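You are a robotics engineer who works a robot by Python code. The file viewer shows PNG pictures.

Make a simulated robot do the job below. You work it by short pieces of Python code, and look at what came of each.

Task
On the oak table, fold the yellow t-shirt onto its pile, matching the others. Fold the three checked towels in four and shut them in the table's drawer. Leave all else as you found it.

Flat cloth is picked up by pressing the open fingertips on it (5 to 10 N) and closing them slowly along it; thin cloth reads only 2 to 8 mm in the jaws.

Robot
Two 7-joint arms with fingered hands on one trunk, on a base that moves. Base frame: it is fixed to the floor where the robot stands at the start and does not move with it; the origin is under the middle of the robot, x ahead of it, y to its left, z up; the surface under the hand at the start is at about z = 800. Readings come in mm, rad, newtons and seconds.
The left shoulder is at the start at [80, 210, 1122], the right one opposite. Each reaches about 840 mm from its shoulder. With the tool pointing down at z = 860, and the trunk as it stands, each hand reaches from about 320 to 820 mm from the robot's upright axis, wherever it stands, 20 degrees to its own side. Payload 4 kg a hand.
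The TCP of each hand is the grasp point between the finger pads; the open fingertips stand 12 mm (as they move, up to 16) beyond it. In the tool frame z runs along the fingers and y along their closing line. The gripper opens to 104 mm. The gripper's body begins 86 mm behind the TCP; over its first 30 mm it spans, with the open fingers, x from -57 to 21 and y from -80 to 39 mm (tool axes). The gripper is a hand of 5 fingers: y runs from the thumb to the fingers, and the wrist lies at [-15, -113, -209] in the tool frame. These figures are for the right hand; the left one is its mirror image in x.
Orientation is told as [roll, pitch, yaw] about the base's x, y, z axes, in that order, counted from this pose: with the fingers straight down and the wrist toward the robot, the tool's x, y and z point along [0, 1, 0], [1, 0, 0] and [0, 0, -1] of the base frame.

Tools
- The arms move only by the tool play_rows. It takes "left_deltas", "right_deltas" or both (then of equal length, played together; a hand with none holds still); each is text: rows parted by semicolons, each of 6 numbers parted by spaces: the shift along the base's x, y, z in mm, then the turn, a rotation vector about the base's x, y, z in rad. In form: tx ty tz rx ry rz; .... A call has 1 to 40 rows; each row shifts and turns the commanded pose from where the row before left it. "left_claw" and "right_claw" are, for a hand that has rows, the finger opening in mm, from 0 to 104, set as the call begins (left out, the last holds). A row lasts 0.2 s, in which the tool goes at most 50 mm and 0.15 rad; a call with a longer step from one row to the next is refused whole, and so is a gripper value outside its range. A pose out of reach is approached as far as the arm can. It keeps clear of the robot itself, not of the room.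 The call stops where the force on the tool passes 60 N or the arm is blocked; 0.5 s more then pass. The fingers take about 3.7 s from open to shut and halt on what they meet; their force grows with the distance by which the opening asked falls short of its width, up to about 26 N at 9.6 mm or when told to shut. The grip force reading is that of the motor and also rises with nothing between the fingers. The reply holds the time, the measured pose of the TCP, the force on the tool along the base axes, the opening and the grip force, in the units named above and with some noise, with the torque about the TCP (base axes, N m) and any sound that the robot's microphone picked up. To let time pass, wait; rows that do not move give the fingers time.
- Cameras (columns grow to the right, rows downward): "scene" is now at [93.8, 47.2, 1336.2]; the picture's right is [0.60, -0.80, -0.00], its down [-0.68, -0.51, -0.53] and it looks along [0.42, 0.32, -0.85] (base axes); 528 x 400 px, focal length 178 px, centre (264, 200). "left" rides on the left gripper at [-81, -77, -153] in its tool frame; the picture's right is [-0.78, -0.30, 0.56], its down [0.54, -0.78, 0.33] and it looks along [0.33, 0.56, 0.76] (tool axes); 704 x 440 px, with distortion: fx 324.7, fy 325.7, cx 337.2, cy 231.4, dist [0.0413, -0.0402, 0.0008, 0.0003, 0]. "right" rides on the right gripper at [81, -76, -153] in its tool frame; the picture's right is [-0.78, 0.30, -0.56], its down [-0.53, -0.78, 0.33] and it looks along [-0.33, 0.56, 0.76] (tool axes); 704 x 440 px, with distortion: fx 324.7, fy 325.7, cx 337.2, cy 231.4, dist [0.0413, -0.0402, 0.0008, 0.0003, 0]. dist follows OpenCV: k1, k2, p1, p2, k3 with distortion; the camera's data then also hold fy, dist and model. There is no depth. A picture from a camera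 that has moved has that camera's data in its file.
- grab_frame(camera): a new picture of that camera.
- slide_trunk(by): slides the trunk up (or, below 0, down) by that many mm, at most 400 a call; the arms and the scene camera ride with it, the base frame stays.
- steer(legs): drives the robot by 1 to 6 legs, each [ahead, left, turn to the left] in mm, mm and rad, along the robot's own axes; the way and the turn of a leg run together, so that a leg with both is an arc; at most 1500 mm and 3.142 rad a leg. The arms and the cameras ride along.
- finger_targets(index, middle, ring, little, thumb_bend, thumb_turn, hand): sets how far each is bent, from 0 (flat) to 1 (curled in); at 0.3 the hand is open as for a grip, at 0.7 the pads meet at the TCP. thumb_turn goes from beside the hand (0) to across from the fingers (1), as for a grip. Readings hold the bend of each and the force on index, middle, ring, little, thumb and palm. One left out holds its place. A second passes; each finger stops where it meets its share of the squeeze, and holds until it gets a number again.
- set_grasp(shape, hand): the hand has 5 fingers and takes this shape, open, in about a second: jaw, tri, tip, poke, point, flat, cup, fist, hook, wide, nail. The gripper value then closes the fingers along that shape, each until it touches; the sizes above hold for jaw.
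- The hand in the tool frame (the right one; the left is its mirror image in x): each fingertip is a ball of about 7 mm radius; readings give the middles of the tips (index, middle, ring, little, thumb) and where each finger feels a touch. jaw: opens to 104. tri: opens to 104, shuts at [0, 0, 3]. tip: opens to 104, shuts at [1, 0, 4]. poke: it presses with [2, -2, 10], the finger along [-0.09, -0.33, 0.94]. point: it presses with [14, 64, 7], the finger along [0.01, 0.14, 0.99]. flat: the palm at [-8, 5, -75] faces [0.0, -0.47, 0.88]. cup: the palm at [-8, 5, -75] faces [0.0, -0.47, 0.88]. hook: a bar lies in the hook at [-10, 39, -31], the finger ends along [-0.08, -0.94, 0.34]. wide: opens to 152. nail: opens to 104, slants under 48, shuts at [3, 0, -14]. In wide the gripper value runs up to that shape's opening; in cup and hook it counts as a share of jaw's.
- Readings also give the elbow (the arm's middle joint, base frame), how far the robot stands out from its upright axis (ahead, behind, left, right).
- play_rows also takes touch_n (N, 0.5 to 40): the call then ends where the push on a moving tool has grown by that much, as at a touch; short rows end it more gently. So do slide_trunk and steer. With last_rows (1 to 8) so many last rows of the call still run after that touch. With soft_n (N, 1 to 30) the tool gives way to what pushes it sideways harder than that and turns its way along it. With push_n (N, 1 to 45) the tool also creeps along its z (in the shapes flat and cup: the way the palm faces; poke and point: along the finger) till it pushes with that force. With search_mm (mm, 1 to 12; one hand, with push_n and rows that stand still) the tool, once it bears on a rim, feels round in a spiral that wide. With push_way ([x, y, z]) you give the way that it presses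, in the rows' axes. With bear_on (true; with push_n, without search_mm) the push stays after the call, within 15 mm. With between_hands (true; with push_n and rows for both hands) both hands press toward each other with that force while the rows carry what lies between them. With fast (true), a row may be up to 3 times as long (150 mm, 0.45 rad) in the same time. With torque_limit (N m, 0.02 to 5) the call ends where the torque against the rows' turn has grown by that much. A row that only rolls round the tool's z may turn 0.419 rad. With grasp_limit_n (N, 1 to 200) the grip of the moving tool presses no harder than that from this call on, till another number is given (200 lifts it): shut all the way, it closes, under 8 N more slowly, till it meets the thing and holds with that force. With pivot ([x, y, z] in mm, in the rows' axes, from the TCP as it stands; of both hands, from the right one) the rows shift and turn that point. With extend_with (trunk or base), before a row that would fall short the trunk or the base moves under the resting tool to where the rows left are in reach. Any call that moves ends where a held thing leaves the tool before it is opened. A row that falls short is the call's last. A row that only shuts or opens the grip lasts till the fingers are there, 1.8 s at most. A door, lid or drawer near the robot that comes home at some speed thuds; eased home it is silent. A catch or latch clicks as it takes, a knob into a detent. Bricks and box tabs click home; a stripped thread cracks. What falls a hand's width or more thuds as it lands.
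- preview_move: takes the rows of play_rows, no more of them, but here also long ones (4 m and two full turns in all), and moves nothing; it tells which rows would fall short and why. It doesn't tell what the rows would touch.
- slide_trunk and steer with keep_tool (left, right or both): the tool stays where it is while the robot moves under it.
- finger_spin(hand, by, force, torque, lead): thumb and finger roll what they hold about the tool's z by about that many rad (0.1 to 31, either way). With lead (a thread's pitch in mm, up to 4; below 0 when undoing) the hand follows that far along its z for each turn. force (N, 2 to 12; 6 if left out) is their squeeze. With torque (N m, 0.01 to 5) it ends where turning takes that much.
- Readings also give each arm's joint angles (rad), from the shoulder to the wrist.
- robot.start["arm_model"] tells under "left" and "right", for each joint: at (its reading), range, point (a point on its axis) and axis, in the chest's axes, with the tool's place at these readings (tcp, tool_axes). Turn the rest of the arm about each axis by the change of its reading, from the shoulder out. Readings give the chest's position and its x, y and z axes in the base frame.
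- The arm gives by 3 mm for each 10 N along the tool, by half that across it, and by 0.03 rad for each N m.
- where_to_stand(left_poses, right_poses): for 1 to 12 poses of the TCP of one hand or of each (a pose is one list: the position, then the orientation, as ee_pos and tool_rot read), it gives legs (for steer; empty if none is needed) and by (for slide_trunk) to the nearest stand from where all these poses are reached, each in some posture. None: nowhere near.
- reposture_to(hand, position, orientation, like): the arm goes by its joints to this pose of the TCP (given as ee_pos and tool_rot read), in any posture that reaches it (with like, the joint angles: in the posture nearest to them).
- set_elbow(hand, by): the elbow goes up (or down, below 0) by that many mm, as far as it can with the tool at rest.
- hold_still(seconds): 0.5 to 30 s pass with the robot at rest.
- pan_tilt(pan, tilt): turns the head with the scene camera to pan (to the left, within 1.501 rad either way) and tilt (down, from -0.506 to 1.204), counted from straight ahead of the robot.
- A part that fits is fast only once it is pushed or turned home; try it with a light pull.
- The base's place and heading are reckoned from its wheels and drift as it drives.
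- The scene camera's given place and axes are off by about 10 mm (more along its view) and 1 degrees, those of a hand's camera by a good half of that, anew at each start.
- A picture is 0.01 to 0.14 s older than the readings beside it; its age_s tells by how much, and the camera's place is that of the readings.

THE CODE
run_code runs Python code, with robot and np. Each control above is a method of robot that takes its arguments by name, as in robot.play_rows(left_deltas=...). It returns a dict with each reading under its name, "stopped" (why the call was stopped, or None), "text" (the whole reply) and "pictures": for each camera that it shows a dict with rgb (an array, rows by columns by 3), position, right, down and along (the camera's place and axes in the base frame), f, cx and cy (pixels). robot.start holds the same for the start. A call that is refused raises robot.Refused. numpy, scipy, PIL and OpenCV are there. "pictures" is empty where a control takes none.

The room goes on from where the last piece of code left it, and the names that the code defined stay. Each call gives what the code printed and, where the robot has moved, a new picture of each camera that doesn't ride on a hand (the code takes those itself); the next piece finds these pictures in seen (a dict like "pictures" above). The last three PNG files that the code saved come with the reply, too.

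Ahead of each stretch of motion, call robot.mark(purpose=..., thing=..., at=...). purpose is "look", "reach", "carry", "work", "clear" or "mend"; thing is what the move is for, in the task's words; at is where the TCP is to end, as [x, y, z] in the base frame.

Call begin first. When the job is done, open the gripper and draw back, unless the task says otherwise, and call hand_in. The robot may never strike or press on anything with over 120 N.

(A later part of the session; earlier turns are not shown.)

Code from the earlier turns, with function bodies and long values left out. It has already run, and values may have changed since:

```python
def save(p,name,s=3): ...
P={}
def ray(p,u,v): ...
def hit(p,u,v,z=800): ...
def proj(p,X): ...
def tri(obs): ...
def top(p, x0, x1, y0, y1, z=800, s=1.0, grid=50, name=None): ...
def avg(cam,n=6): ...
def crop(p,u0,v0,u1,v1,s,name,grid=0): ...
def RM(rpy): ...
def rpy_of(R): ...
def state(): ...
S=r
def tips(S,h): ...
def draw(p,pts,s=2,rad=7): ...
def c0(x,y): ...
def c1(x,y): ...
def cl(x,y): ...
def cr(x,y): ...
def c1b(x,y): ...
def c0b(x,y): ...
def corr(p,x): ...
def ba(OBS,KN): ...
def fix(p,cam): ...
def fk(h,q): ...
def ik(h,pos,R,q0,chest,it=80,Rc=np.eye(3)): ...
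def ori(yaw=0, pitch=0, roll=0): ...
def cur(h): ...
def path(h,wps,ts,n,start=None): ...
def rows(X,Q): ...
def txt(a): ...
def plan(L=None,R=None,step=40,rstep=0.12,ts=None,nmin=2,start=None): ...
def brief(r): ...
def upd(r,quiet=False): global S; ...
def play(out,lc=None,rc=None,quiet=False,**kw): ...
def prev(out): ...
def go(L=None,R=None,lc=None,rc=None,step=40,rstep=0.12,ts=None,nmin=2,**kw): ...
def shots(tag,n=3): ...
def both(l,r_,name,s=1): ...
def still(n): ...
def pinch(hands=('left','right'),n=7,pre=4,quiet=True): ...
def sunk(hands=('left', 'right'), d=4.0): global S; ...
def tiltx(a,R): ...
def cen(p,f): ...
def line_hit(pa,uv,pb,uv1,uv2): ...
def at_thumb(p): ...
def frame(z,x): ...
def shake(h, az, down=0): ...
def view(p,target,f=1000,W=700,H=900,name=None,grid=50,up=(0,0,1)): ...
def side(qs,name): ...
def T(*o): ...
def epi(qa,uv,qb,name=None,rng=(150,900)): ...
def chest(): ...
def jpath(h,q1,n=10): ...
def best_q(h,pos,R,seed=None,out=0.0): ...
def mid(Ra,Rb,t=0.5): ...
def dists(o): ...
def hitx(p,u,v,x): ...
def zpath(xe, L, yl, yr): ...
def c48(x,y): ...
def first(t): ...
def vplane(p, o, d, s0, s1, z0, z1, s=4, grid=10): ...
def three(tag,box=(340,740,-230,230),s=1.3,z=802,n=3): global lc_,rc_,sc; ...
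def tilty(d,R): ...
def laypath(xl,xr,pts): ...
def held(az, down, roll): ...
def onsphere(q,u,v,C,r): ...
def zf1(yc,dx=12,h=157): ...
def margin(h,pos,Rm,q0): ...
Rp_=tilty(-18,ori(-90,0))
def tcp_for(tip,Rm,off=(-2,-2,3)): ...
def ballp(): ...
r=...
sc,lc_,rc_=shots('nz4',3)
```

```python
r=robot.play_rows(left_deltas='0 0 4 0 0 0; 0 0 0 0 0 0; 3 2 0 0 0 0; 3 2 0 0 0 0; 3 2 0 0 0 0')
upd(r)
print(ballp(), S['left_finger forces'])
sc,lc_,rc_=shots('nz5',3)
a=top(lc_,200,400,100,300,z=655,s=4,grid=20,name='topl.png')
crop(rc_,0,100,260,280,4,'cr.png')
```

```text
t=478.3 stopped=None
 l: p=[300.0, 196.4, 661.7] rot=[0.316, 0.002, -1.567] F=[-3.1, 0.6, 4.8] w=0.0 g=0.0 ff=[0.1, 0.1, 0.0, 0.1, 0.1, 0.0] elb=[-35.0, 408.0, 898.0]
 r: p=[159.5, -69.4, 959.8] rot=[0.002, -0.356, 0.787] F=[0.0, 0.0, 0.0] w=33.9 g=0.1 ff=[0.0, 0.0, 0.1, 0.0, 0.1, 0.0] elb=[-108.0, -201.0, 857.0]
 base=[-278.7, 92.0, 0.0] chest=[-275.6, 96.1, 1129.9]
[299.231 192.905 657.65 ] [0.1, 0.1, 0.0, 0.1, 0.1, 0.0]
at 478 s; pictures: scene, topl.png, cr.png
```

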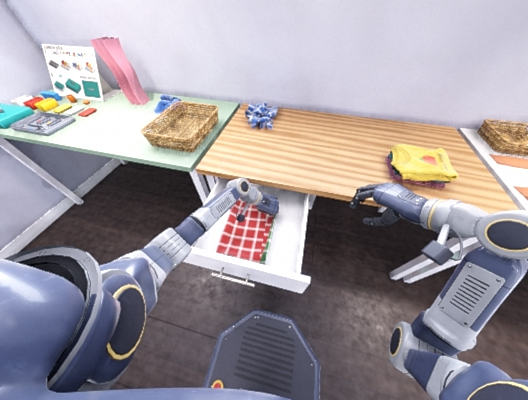

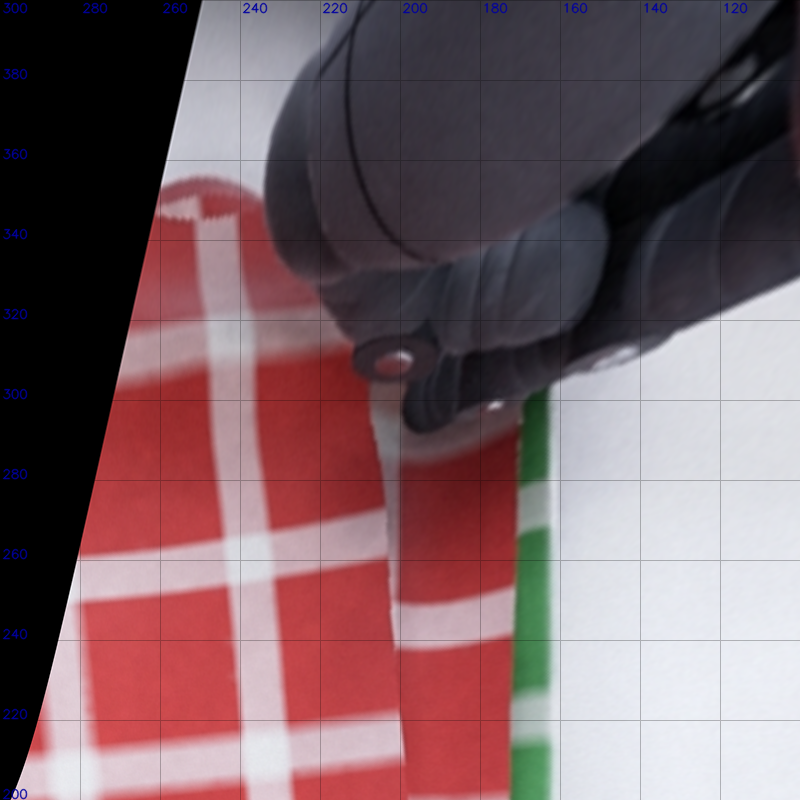

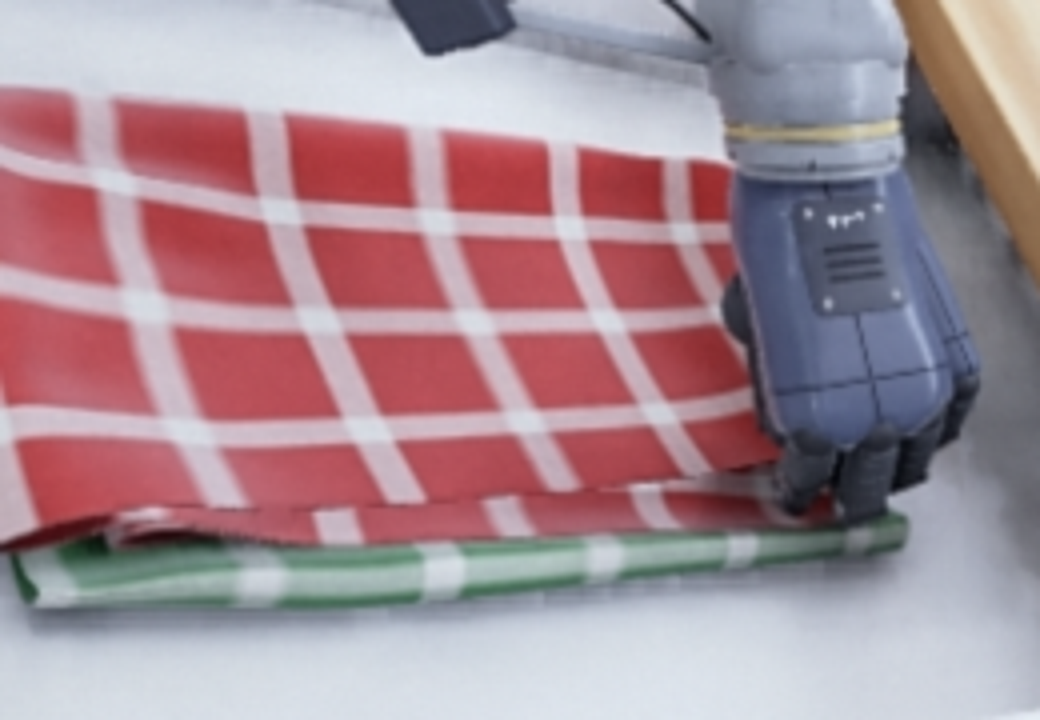

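```python
print(list(P.keys()))
```

```text
['s0', 'l0', 'r0', 's1', 's2', 'l2', 'r2', 's3', 'l3', 'r3', 's4', 'l4', 'r4', 's5', 'l5', 'r5', 's6', 'l6', 'r6', 's7', 'l7', 'r7', 's8', 'l8', 'r8', 's9', 'l9', 'r9', 's10', 'l10', 'r10', 's11', 'l11', 'r11', 's12', 'l12', 'r12', 's13', 'l13', 'r13', 's14', 'l14', 'r14', 's15', 'l15', 'r15', 's16', 'l16', 'r16', 's17', 'l17', 'r17', 's18', 'l18', 'r18', 's19', 'l19', 'r19', 's20', 'l20', 'r20', 's21', 'l21', 'r21', 's22', 'l22', 'r22', 's23', 'l23', 'r23', 's24', 'l24', 'r24', 's25', 'l25', 'r25', 's26', 'l26', 'r26', 's27', 'l27', 'r27', 's28', 'l28', 'r28', 's29', 'l29', 'r29', 's30', 'l30', 'r30', 's32', 'l32', 'r32', 's33', 'l33', 'r33', 's34', 'l34', 'r34', 's35', 'l35', 'r35', 's36', 'l36', 'r36', 's37', 'l37', 'r37', 's38', 'l38', 'r38', 's39', 'l39', 'r39', 's40', 'l40', 'r40', 's41', 'l41', 'r41', 's42', 'l42', 'r42', 's43', 'l43', 'r43', 's44', 'l44', 'r44', 's45', 'l45', 'r45', 's46', 'l46', 'r46', 's47', 'l47', 'r47', 's48', 'l48', 'r48', 's49', 'l49', 'r49', 'sc2a', 'lc2a', 'rc2a', 'sc2b', 'lc2b', 'rc2b', 'sc2c', 'lc2c', 'rc2c', 'sc2d', 'lc2d', 'rc2d', 'sc2e', 'lc2e', 'rc2e', 'sc2f', 'lc2f', 'rc2f', 'sc2g', 'lc2g', 'rc2g', 'sc2h0', 'lc2h0', 'rc2h0', 'sc2h', 'lc2h', 'rc2h', 'sc2i', 'lc2i', 'rc2i', 'sc2j', 'lc2j', 'rc2j', 'sc2k', 'lc2k', 'rc2k', 'sc2l', 'lc2l', 'rc2l', 'sc2m', 'lc2m', 'rc2m', 'sr1', 'lr1', 'rr1', 'sr2', 'lr2', 'rr2', 'sr3', 'lr3', 'rr3', 'sr4', 'lr4', 'rr4', 'sr5', 'lr5', 'rr5', 'sr6', 'lr6', 'rr6', 'sr7', 'lr7', 'rr7', 'sr8', 'lr8', 'rr8', 'sr9', 'lr9', 'rr9', 'sr10', 'lr10', 'rr10', 'sr11', 'lr11', 'rr11', 'sr12', 'lr12', 'rr12', 'sr13b', 'lr13b', 'rr13b', 'sr14b', 'lr14b', 'rr14b', 'sr15b', 'lr15b', 'rr15b', 'sr16b', 'lr16b', 'rr16b', 'sr17b', 'lr17b', 'rr17b', 'sr18b', 'lr18b', 'rr18b', 'sr19b',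 'lr19b', 'rr19b', 'sr20b', 'lr20b', 'rr20b', 'sr21b', 'lr21b', 'rr21b', 'sr22b', 'lr22b', 'rr22b', 'sr23b', 'lr23b', 'rr23b', 'sr24b', 'lr24b', 'rr24b', 'sr25b', 'lr25b', 'rr25b', 'sr26b', 'lr26b', 'rr26b', 'sr27b', 'lr27b', 'rr27b', 'sr28b', 'lr28b', 'rr28b', 'sr29b', 'lr29b', 'rr29b', 'sr30b', 'lr30b', 'rr30b', 'sr31b', 'lr31b', 'rr31b', 'sr32b', 'lr32b', 'rr32b', 'sr33b', 'lr33b', 'rr33b', 'snz0', 'lnz0', 'rnz0', 'snz1', 'lnz1', 'rnz1', 'snz2', 'lnz2', 'rnz2', 'snz3', 'lnz3', 'rnz3', 'snz4', 'lnz4', 'rnz4', 'snz5', 'lnz5', 'rnz5']
at 478 s; pictures: none, as the robot has not moved
```

```python
from PIL import Image
import cv2
def montage(keys,name,cols=2,s=1):
    ims=[P[k]['rgb'] for k in keys]
    H=max(i.shape[0] for i in ims); W=max(i.shape[1] for i in ims)
    rows=(len(ims)+cols-1)//cols
    out=np.zeros((H*rows,W*cols,3),np.uint8)
    for n,(k,i) in enumerate(zip(keys,ims)):
        i=np.ascontiguousarray(np.asarray(i).astype(np.uint8)).copy()
        cv2.putText(i,k,(5,20),cv2.FONT_HERSHEY_SIMPLEX,0.7,(255,0,255),2)
        out[(n//cols)*H:(n//cols)*H+i.shape[0],(n%cols)*W:(n%cols)*W+i.shape[1]]=i
    Image.fromarray(out).resize((int(out.shape[1]*s),int(out.shape[0]*s))).save(name)
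montage(['lc2k','rc2k','lc2l','rc2l','lc2m','rc2m'],'m1.png')
montage(['lr28b','rr28b','lr29b','rr29b','lr30b','rr30b','lr31b','rr31b'],'m2.png')
```

```text
at 478 s; pictures: m1.png, m2.png
```

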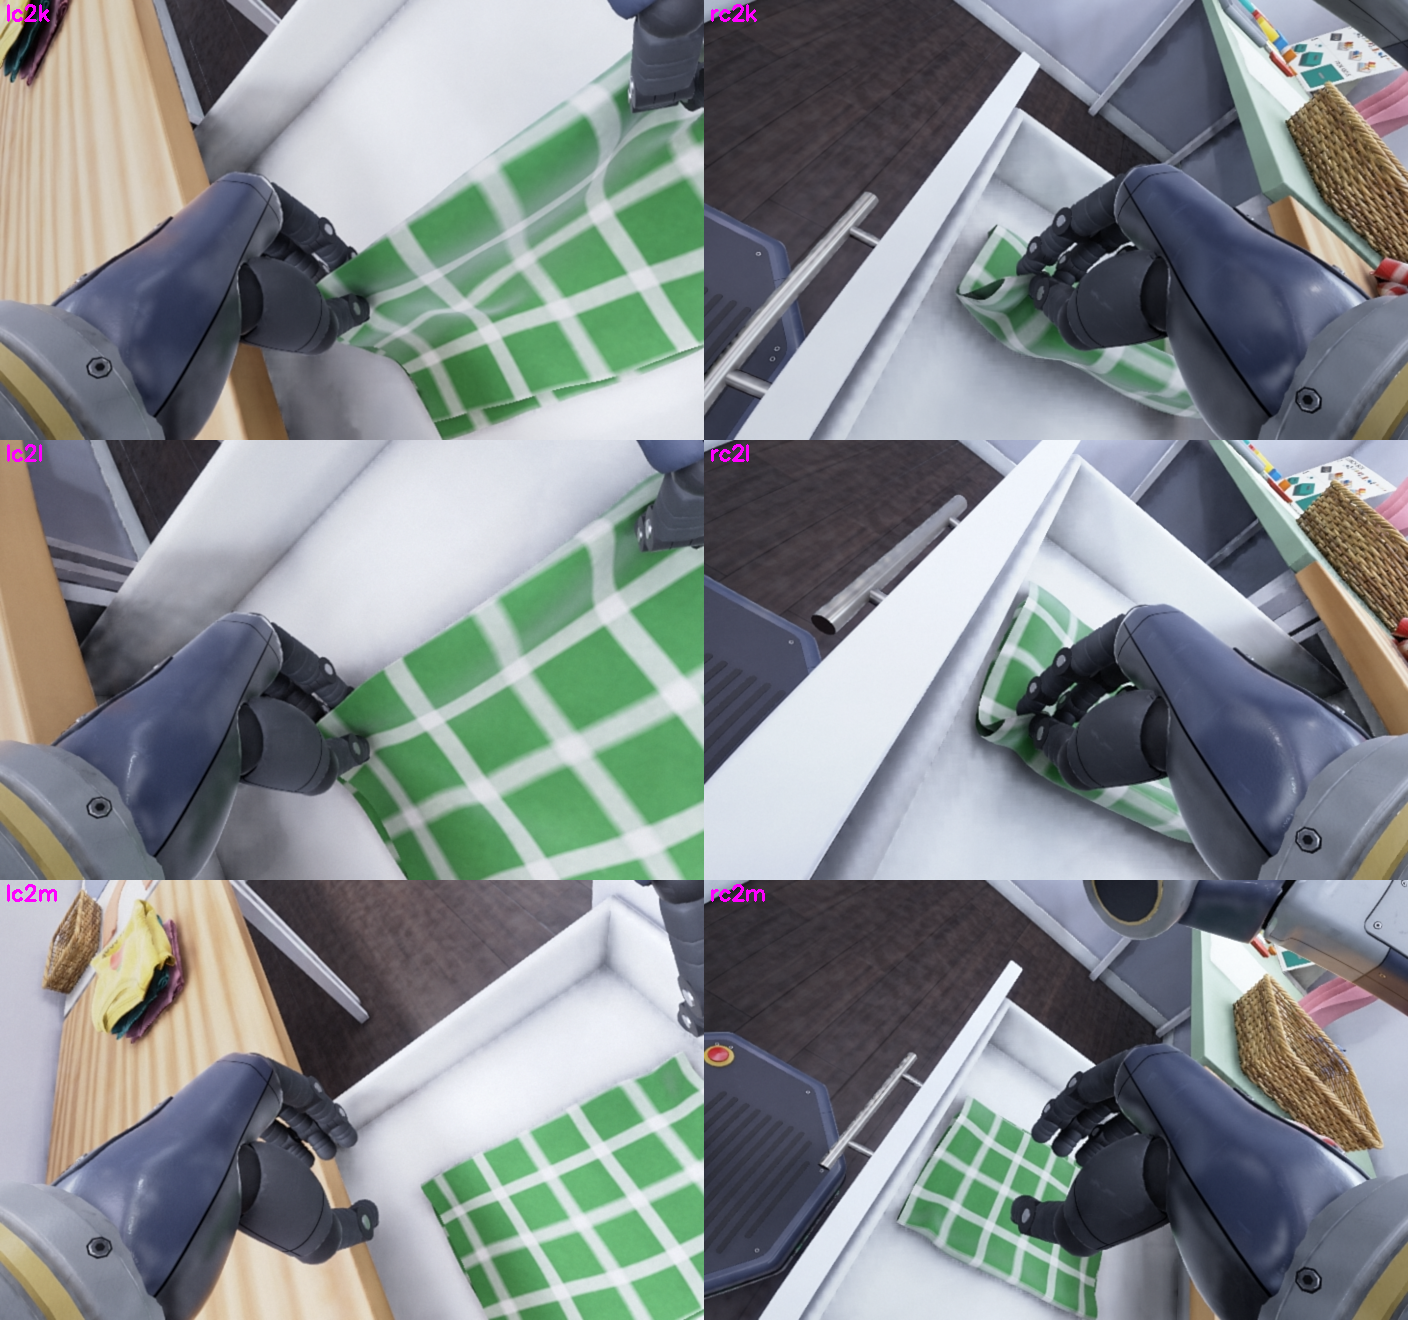

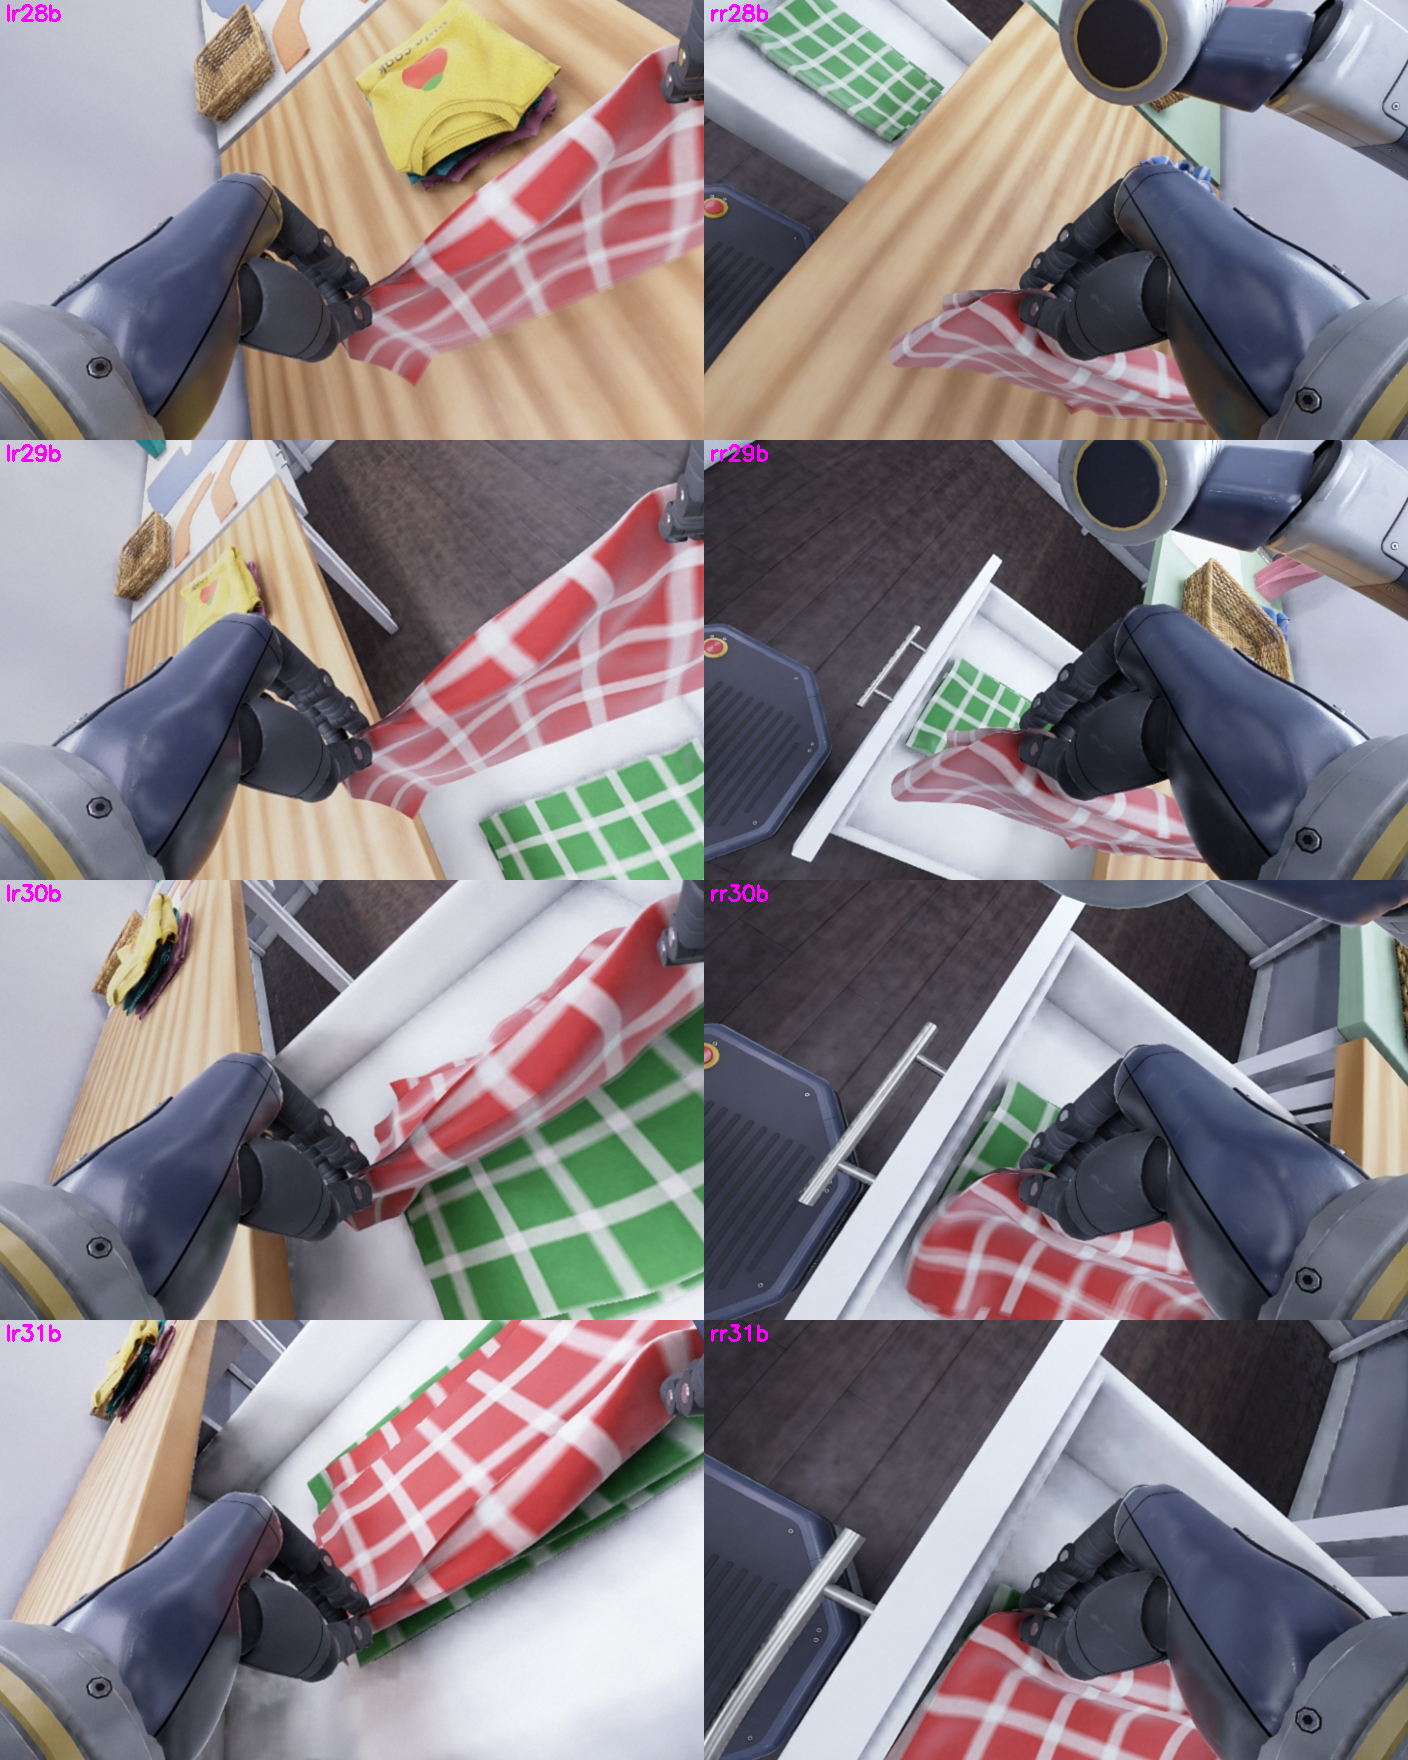

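```python
print(plan.__doc__, go.__doc__)
import dis
pL,RL=cur('left'); pR,RR=cur('right')
Rhold=tiltx(12,Rp_)
print('tool z',Rhold[:,2], 'wrist off',Rhold@np.array([15,-113,-209]))
Rhold2=tiltx(-12,Rp_)
print('tool z',Rhold2[:,2], 'wrist off',Rhold2@np.array([15,-113,-209]))
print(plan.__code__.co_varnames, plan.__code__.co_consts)
```

```text
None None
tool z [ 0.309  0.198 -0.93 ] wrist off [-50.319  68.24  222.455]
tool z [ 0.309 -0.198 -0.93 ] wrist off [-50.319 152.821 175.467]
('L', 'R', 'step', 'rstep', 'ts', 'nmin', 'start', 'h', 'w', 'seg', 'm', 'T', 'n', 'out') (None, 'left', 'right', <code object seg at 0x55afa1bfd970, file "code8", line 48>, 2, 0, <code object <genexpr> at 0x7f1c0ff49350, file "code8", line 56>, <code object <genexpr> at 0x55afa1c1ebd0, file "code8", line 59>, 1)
at 478 s; pictures: none, as the robot has not moved
```

```python
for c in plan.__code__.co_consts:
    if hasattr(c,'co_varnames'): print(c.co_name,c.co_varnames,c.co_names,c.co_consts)
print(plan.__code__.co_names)
o=plan(L=[((300,196,700),Rp_),((300,280,725),Rhold),((305,350,715),Rhold)],R=[((170,-40,950),ori(40,20)),((215,80,880),ori(22,14)),((255,165,775),ori(8,10))])
print(type(o), o if not isinstance(o,dict) else {k:(v if isinstance(v,str) else type(v)) for k,v in o.items()})
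pv=prev(o); print(pv['text'] if pv else None)
print(dists(o))
```

```text
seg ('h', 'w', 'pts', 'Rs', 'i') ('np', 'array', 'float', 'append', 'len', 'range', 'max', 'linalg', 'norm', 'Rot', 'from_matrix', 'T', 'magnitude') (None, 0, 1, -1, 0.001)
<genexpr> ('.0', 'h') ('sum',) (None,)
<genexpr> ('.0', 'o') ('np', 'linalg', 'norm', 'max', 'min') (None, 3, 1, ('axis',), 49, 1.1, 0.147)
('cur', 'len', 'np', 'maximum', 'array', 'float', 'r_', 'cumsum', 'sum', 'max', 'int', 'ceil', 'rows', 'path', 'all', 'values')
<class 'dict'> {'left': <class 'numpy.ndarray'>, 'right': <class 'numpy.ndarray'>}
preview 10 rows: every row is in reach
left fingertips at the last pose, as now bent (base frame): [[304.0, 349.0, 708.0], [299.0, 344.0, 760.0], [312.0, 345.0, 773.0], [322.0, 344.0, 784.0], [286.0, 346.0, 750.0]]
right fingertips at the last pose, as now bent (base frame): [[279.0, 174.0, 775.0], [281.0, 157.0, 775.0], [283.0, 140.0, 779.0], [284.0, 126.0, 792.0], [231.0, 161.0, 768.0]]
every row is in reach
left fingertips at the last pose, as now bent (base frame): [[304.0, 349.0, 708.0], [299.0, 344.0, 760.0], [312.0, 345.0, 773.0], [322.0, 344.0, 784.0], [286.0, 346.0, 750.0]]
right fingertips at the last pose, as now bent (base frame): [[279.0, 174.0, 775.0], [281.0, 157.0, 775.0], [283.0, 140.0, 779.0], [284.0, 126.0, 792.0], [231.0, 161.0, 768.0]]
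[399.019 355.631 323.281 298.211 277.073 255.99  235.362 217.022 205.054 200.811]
at 478 s; pictures: scene
```

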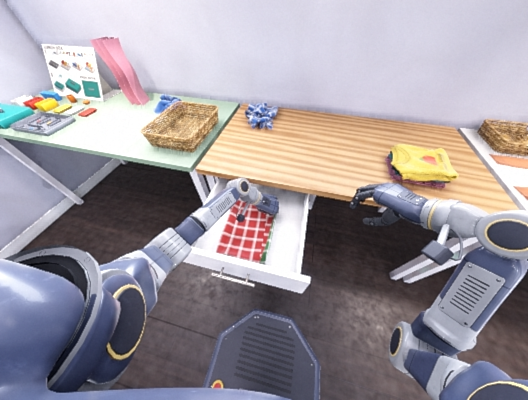

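```python
robot.mark(purpose='mend',thing='red checked towel: inner corner that sticks out',at=[255,165,775])
o=plan(L=[((300,196,690),Rp_),((300,215,715),Rp_),((300,280,725),Rhold),((305,350,715),Rhold)],R=[((170,-40,950),ori(40,20)),((215,80,880),ori(22,14)),((255,165,775),ori(8,10))])
print(o['left'][:3].round(1))
play(o)
upd(robot.set_grasp(shape='tip',hand='right'),quiet=True)
print(S['right_fingertips'],S['right_grip_width'])
sc,lc_,rc_=shots('nz6',3)
both(lc_,rc_,'both.png',1)
a=top(lc_,220,400,130,420,z=660,s=3,grid=20,name='topl.png')
a=top(rc_,220,400,130,420,z=660,s=3,grid=20,name='topr.png')
```

```text
[[ 0.  -0.3 12.  -0.   0.  -0. ]
 [ 0.   1.8 23.8 -0.   0.  -0. ]
 [ 0.  19.1 18.3  0.   0.   0. ]]
t=481.4 stopped=None
 l: p=[305.2, 349.7, 712.9] rot=[0.311, 0.213, -1.573] F=[-0.5, -0.5, -0.3] w=0.0 g=0.1 ff=[0.1, 0.0, 0.0, 0.0, 0.1, 0.1] elb=[-44.0, 464.0, 925.0]
 r: p=[256.0, 164.5, 774.6] rot=[-0.005, -0.173, 0.143] F=[-1.7, 0.0, -0.3] w=34.0 g=0.1 ff=[0.1, 0.1, 0.0, 0.0, 0.0, 0.0] elb=[-53.0, -106.0, 866.0]
 base=[-278.7, 92.0, 0.0] chest=[-274.6, 97.5, 1129.6]
[[0.1, 58.1, 1.7], [-8.9, -2.8, -44.7], [-24.8, -8.5, -50.5], [-36.1, -9.3, -59.3], [-0.7, -58.6, 1.7]] 93.9
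at 482 s; pictures: scene, both.png, topl.png, topr.png
```

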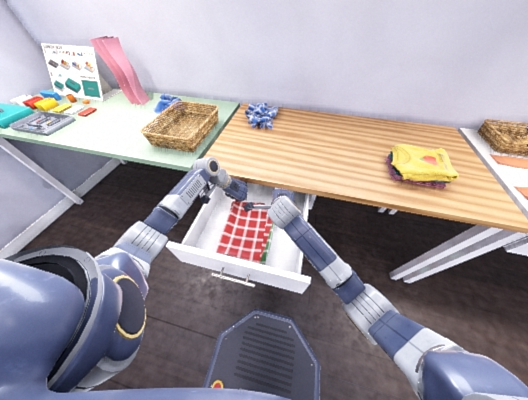

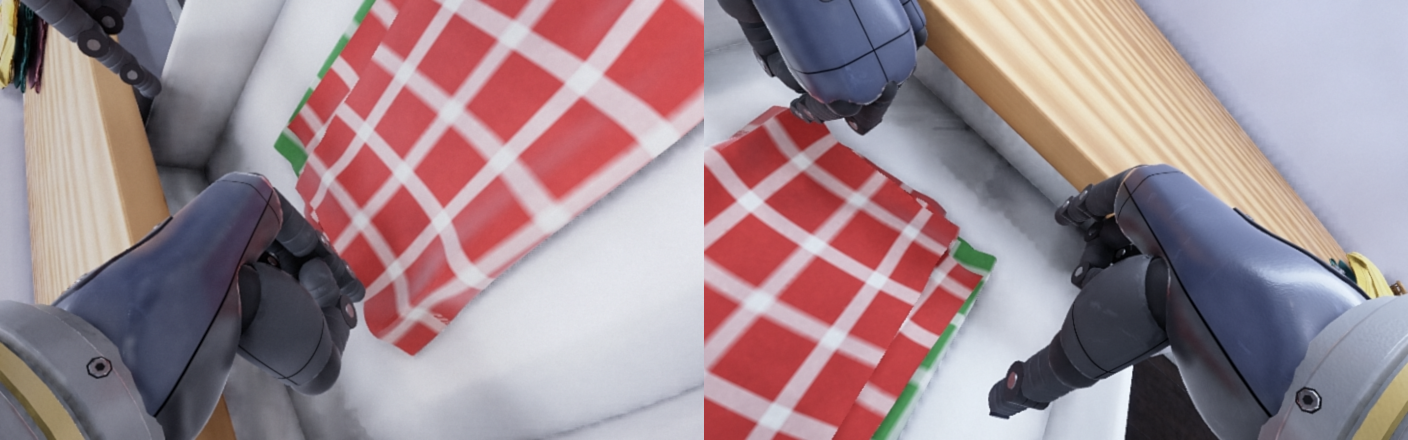

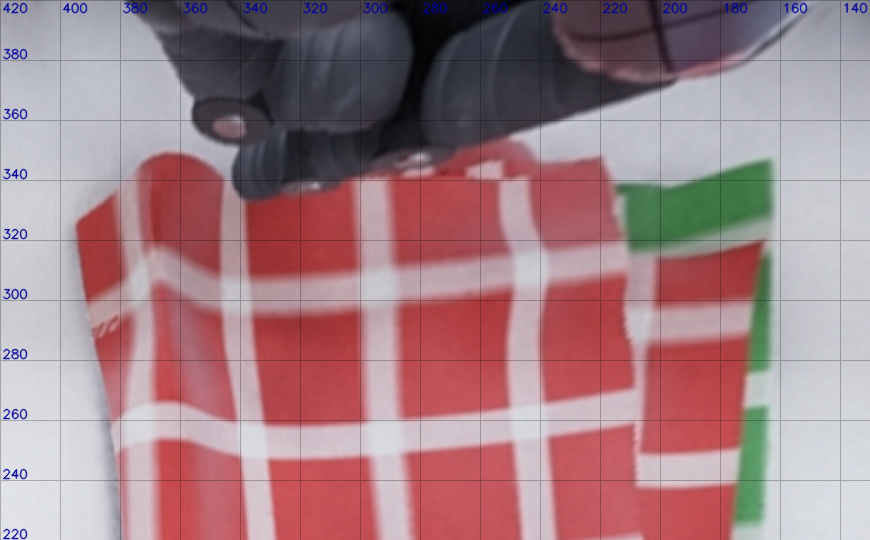

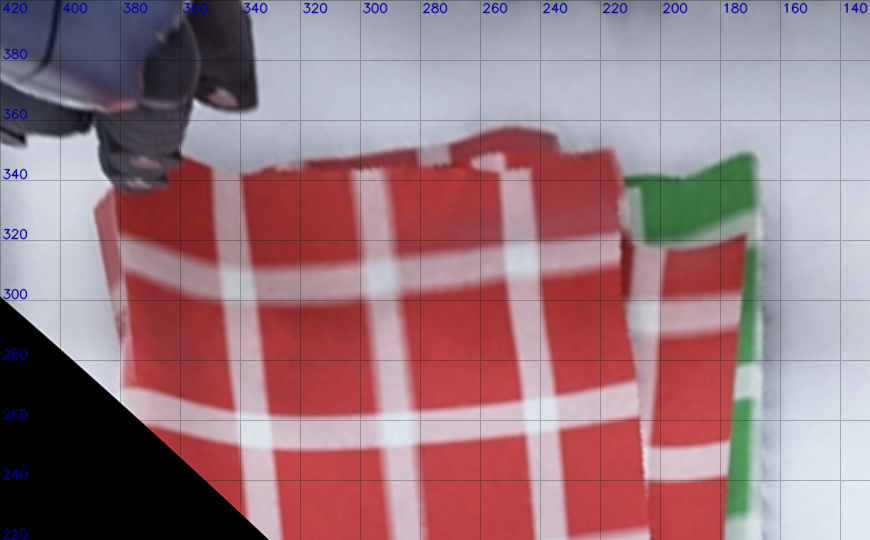

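```python
crop(lc_,260,70,380,190,7,'cl.png',grid=10)
crop(rc_,200,220,320,340,7,'cr.png',grid=10)
```

```text
at 482 s; pictures: cl.png, cr.png
```

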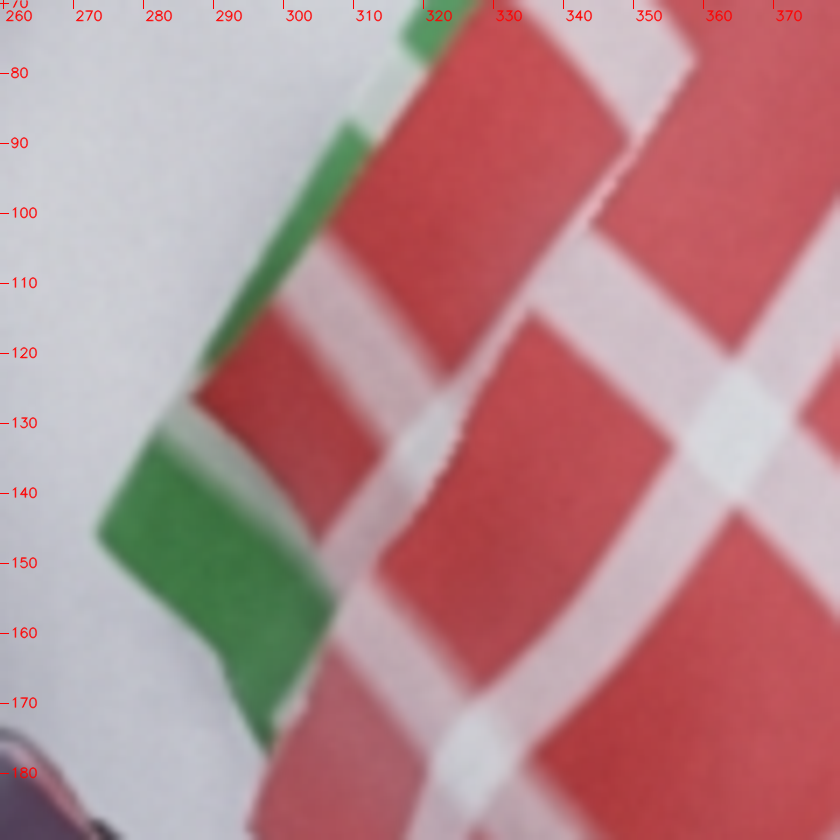

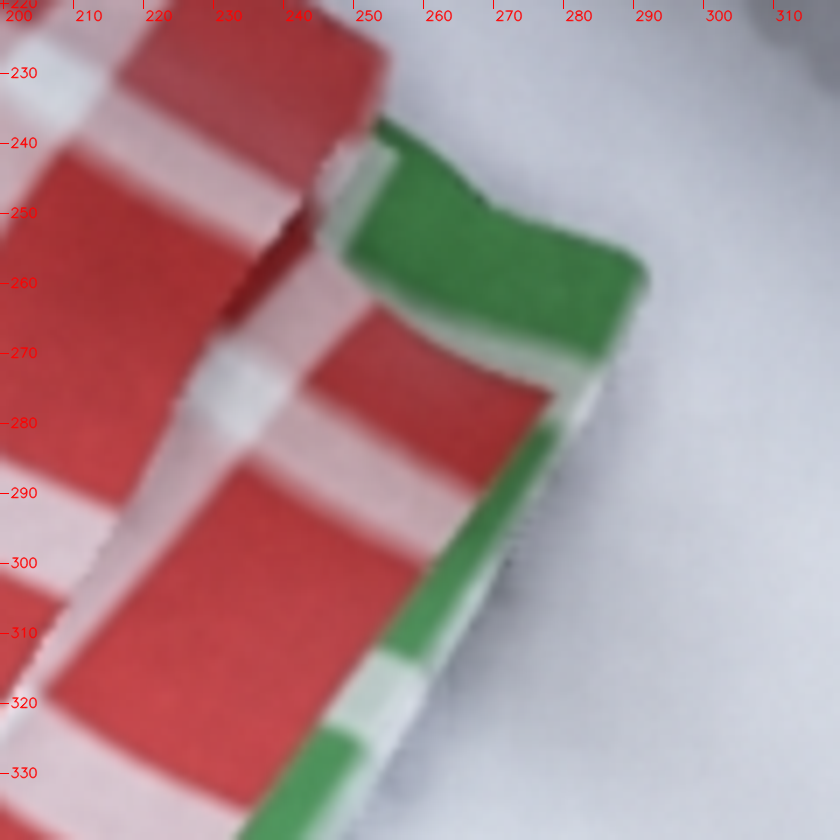

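```python
for nm,a,b in [('corner',(286.3,126.3),(279,276)),('edge@stripe',(305,147.5),(253.5,262.5)),('long edge s1',(298.5,112),(268,290)),('long edge s2',(306,102),(260.5,300.5)),('green c',(273,146),(292,257)),('inner',(314.5,134),(242.5,274.5)),('inner2',(323,125),(234,285)),('top c',(295,187),(255,227))]:
    print(nm,T((lc_,*a),(rc_,*b)))
```

```text
[316.2 172.9 667.1] [0.8, 0.8]
corner [316.231 172.895 667.074]
[317.7 197.6 656.9] [1.2, 1.2]
edge@stripe [317.74  197.624 656.946]
[298.3 174.7 665.3] [1.3, 1.3]
long edge s1 [298.341 174.661 665.307]
[286.7 175.3 664.4] [1.1, 1.1]
long edge s2 [286.662 175.34  664.412]
[342.  171.6 667.7] [1.2, 1.2]
green c [341.982 171.558 667.72 ]
[300.2 199.7 658.4] [1.0, 1.0]
inner [300.247 199.667 658.416]
[289.  200.1 656.2] [0.7, 0.7]
inner2 [289.011 200.116 656.233]
[351.  216.2 657.4] [1.3, 1.3]
top c [351.049 216.214 657.354]
at 482 s; pictures: none, as the robot has not moved
```

```python
robot.mark(purpose='mend',thing='red checked towel: pinch its stray corner',at=[302,183,664])
Rs_=ori(-10,0)
o=plan(L=[((290,385,745),Rhold)],R=[((275,175,735),ori(0,6)),((298,182,695),Rs_),((302,183,678),Rs_)],step=14,rstep=0.05)
pv=prev(o)
if 'every row is in reach' in pv['text']:
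    play(o,rc=46)
    r=robot.play_rows(right_deltas='0 0 -6 0 0 0; 0 0 -5 0 0 0; 0 0 -2 0 0 0',touch_n=6); upd(r)
print(S['right_fingertips'],S['right_grip_width'])
def rtips():
    p,Rm=cur('right'); return (p+np.array(S['right_fingertips'])@Rm.T).round(1)
print(rtips())
sc,lc_,rc_=shots('nz7',3)
both(lc_,rc_,'both.png',1)
u,v=proj(lc_,[310,178,662])[:2]; crop(lc_,int(u)-60,int(v)-60,int(u)+60,int(v)+60,7,'cl.png')
u,v=proj(rc_,[305,180,662])[:2]; crop(rc_,int(u)-110,int(v)-110,int(u)+110,int(v)+110,4,'cr.png')
```

```text
preview 10 rows: every row is in reach
left fingertips at the last pose, as now bent (base frame): [[288.0, 385.0, 741.0], [284.0, 379.0, 792.0], [296.0, 380.0, 805.0], [306.0, 379.0, 816.0], [271.0, 380.0, 782.0]]
right fingertips at the last pose, as now bent (base frame): [[359.0, 173.0, 676.0], [296.0, 175.0, 724.0], [289.0, 160.0, 729.0], [288.0, 149.0, 738.0], [244.0, 193.0, 676.0]]
t=484.8 stopped=None
 l: p=[289.7, 384.9, 744.8] rot=[0.312, 0.213, -1.573] F=[-1.5, -0.1, -0.1] w=0.0 g=0.1 ff=[0.0, 0.0, 0.0, 0.0, 0.0, 0.0] elb=[-59.0, 485.0, 931.0]
 r: p=[302.0, 183.3, 677.4] rot=[0.004, 0.002, -0.176] F=[0.5, -0.6, 1.3] w=45.1 g=0.0 ff=[0.1, 0.0, 0.0, 0.0, 0.0, 0.1] elb=[-9.0, -43.0, 907.0]
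 base=[-278.7, 92.0, 0.0] chest=[-274.5, 98.0, 1129.3]
t=485.8 stopped=None
 l: p=[289.6, 384.9, 744.7] rot=[0.312, 0.213, -1.573] F=[-1.4, -0.1, -0.1] w=0.0 g=0.0 ff=[0.0, 0.0, 0.0, 0.0, 0.1, 0.0] elb=[-59.0, 485.0, 931.0]
 r: p=[301.9, 183.3, 665.6] rot=[0.005, 0.0, -0.176] F=[-1.1, 1.1, 1.7] w=45.2 g=0.0 ff=[0.1, 0.0, 0.0, 0.0, 0.0, 0.1] elb=[-10.0, -41.0, 906.0]
 base=[-278.7, 92.0, 0.0] chest=[-274.5, 98.0, 1129.3]
[[0.2, 29.9, 4.7], [-8.2, -4.0, -46.5], [-25.5, -6.3, -55.4], [-36.9, -7.7, -61.4], [0.6, -31.2, 2.9]] 45.2
[[331.4 178.3 660.9]
 [296.5 175.7 712.1]
 [291.2 159.  720.9]
 [287.8 148.  726.8]
 [271.3 189.4 662.7]]
at 486 s; pictures: scene, both.png, cl.png, cr.png
```

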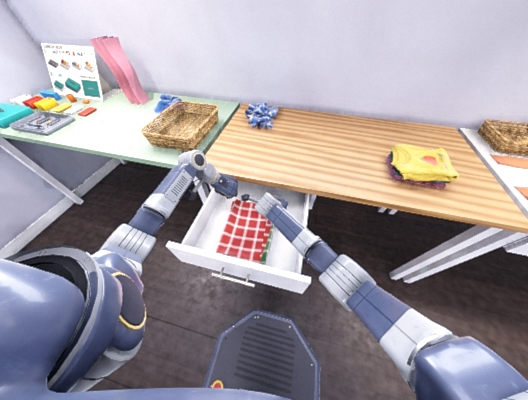

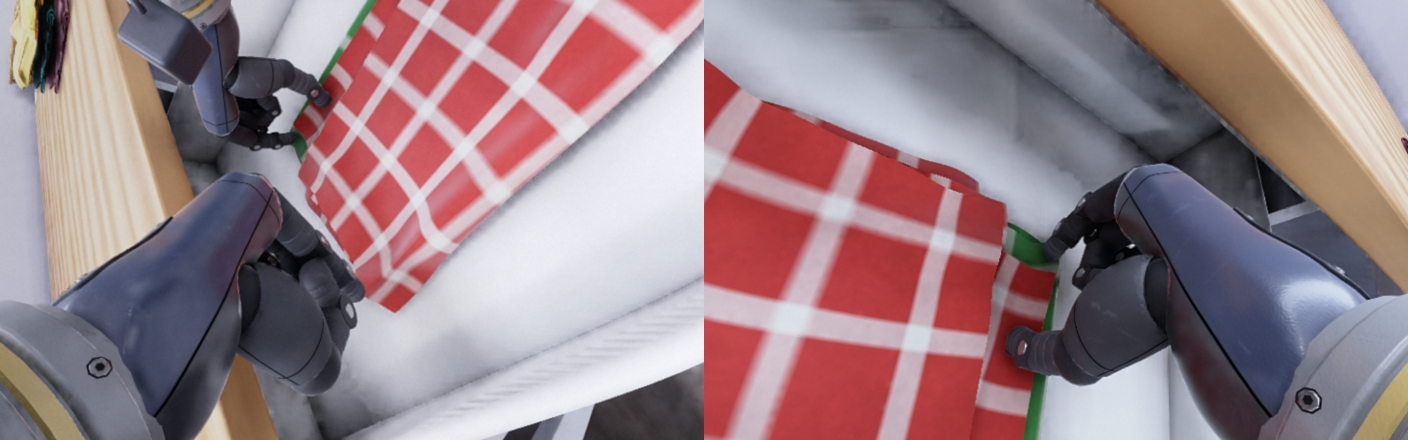

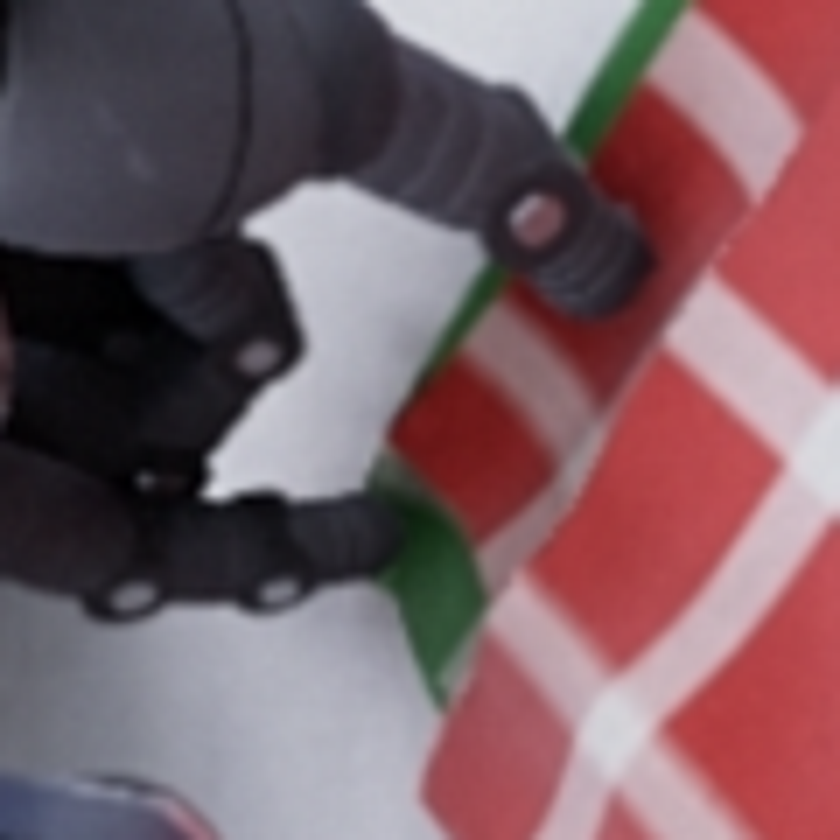

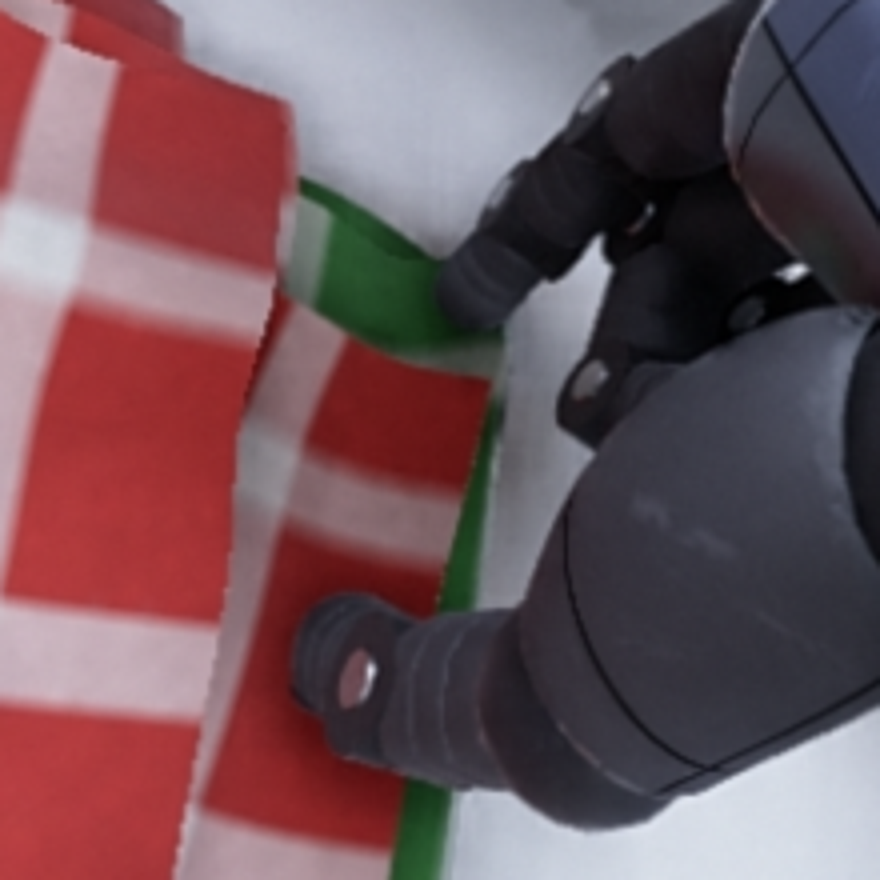

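```python
ul,vl=proj(lc_,[310,178,662])[:2]; ul=int(ul)-60; vl=int(vl)-60
ur,vr=proj(rc_,[305,180,662])[:2]; ur=int(ur)-110; vr=int(vr)-110
def TT(a,b): return T((lc_,ul+a[0]/7,vl+a[1]/7),(rc_,ur+b[0]/4,vr+b[1]/4))
TT((385,440),(492,380)); TT((478,550),(345,338)); TT((465,345),(463,495))
for t in rtips()[[0,4]]:
    a=proj(lc_,t); b=proj(rc_,t); print((a[0]-ul)*7,(a[1]-vl)*7,(b[0]-ur)*4,(b[1]-vr)*4)
```

```text
[317.1 173.  662.7] [0.2, 0.2]
[317.6 195.6 655.7] [0.2, 0.2]
[299.3 172.1 658.1] [0.9, 0.9]
362.26136092418056 537.9813922359419 470.2369578487778 289.25454414354203
588.9916804146942 258.6926561007015 346.47566132529846 665.1476560608955
at 486 s; pictures: none, as the robot has not moved
```

```python
r=robot.play_rows(right_deltas='0 -2 -1.5 0 0 0; 0 0 0 0 0 0; 0 0 0 0 0 0',right_claw=22); upd(r)
print(rtips())
sc,lc_,rc_=shots('nz8',3)
def zz():
    global ul,vl,ur,vr
    p,_=cur('right')
    ul,vl=proj(lc_,p+[6,-4,-2])[:2]; ul=int(ul)-60; vl=int(vl)-60
    ur,vr=proj(rc_,p+[2,-2,-2])[:2]; ur=int(ur)-110; vr=int(vr)-110
    crop(lc_,ul,vl,ul+120,vl+120,7,'cl.png'); crop(rc_,ur,vr,ur+220,vr+220,4,'cr.png')
zz()
```

```text
t=487.0 stopped=None
 l: p=[289.6, 384.9, 744.7] rot=[0.312, 0.213, -1.573] F=[-1.4, -0.1, -0.1] w=0.0 g=0.1 ff=[0.0, 0.0, 0.0, 0.0, 0.0, 0.0] elb=[-59.0, 485.0, 931.0]
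 r: p=[301.3, 181.2, 662.9] rot=[0.005, 0.002, -0.176] F=[-2.0, 0.8, 0.8] w=21.6 g=11.6 ff=[0.0, 0.0, 0.0, 0.0, 0.0, 0.1] elb=[-11.0, -42.0, 905.0]
 base=[-278.7, 92.0, 0.0] chest=[-274.6, 97.9, 1129.3]
[[313.6 180.5 661.2]
 [296.5 173.5 711.6]
 [290.  158.  718.2]
 [287.4 146.7 725.3]
 [287.9 184.4 660.4]]
at 487 s; pictures: scene, cl.png, cr.png
```

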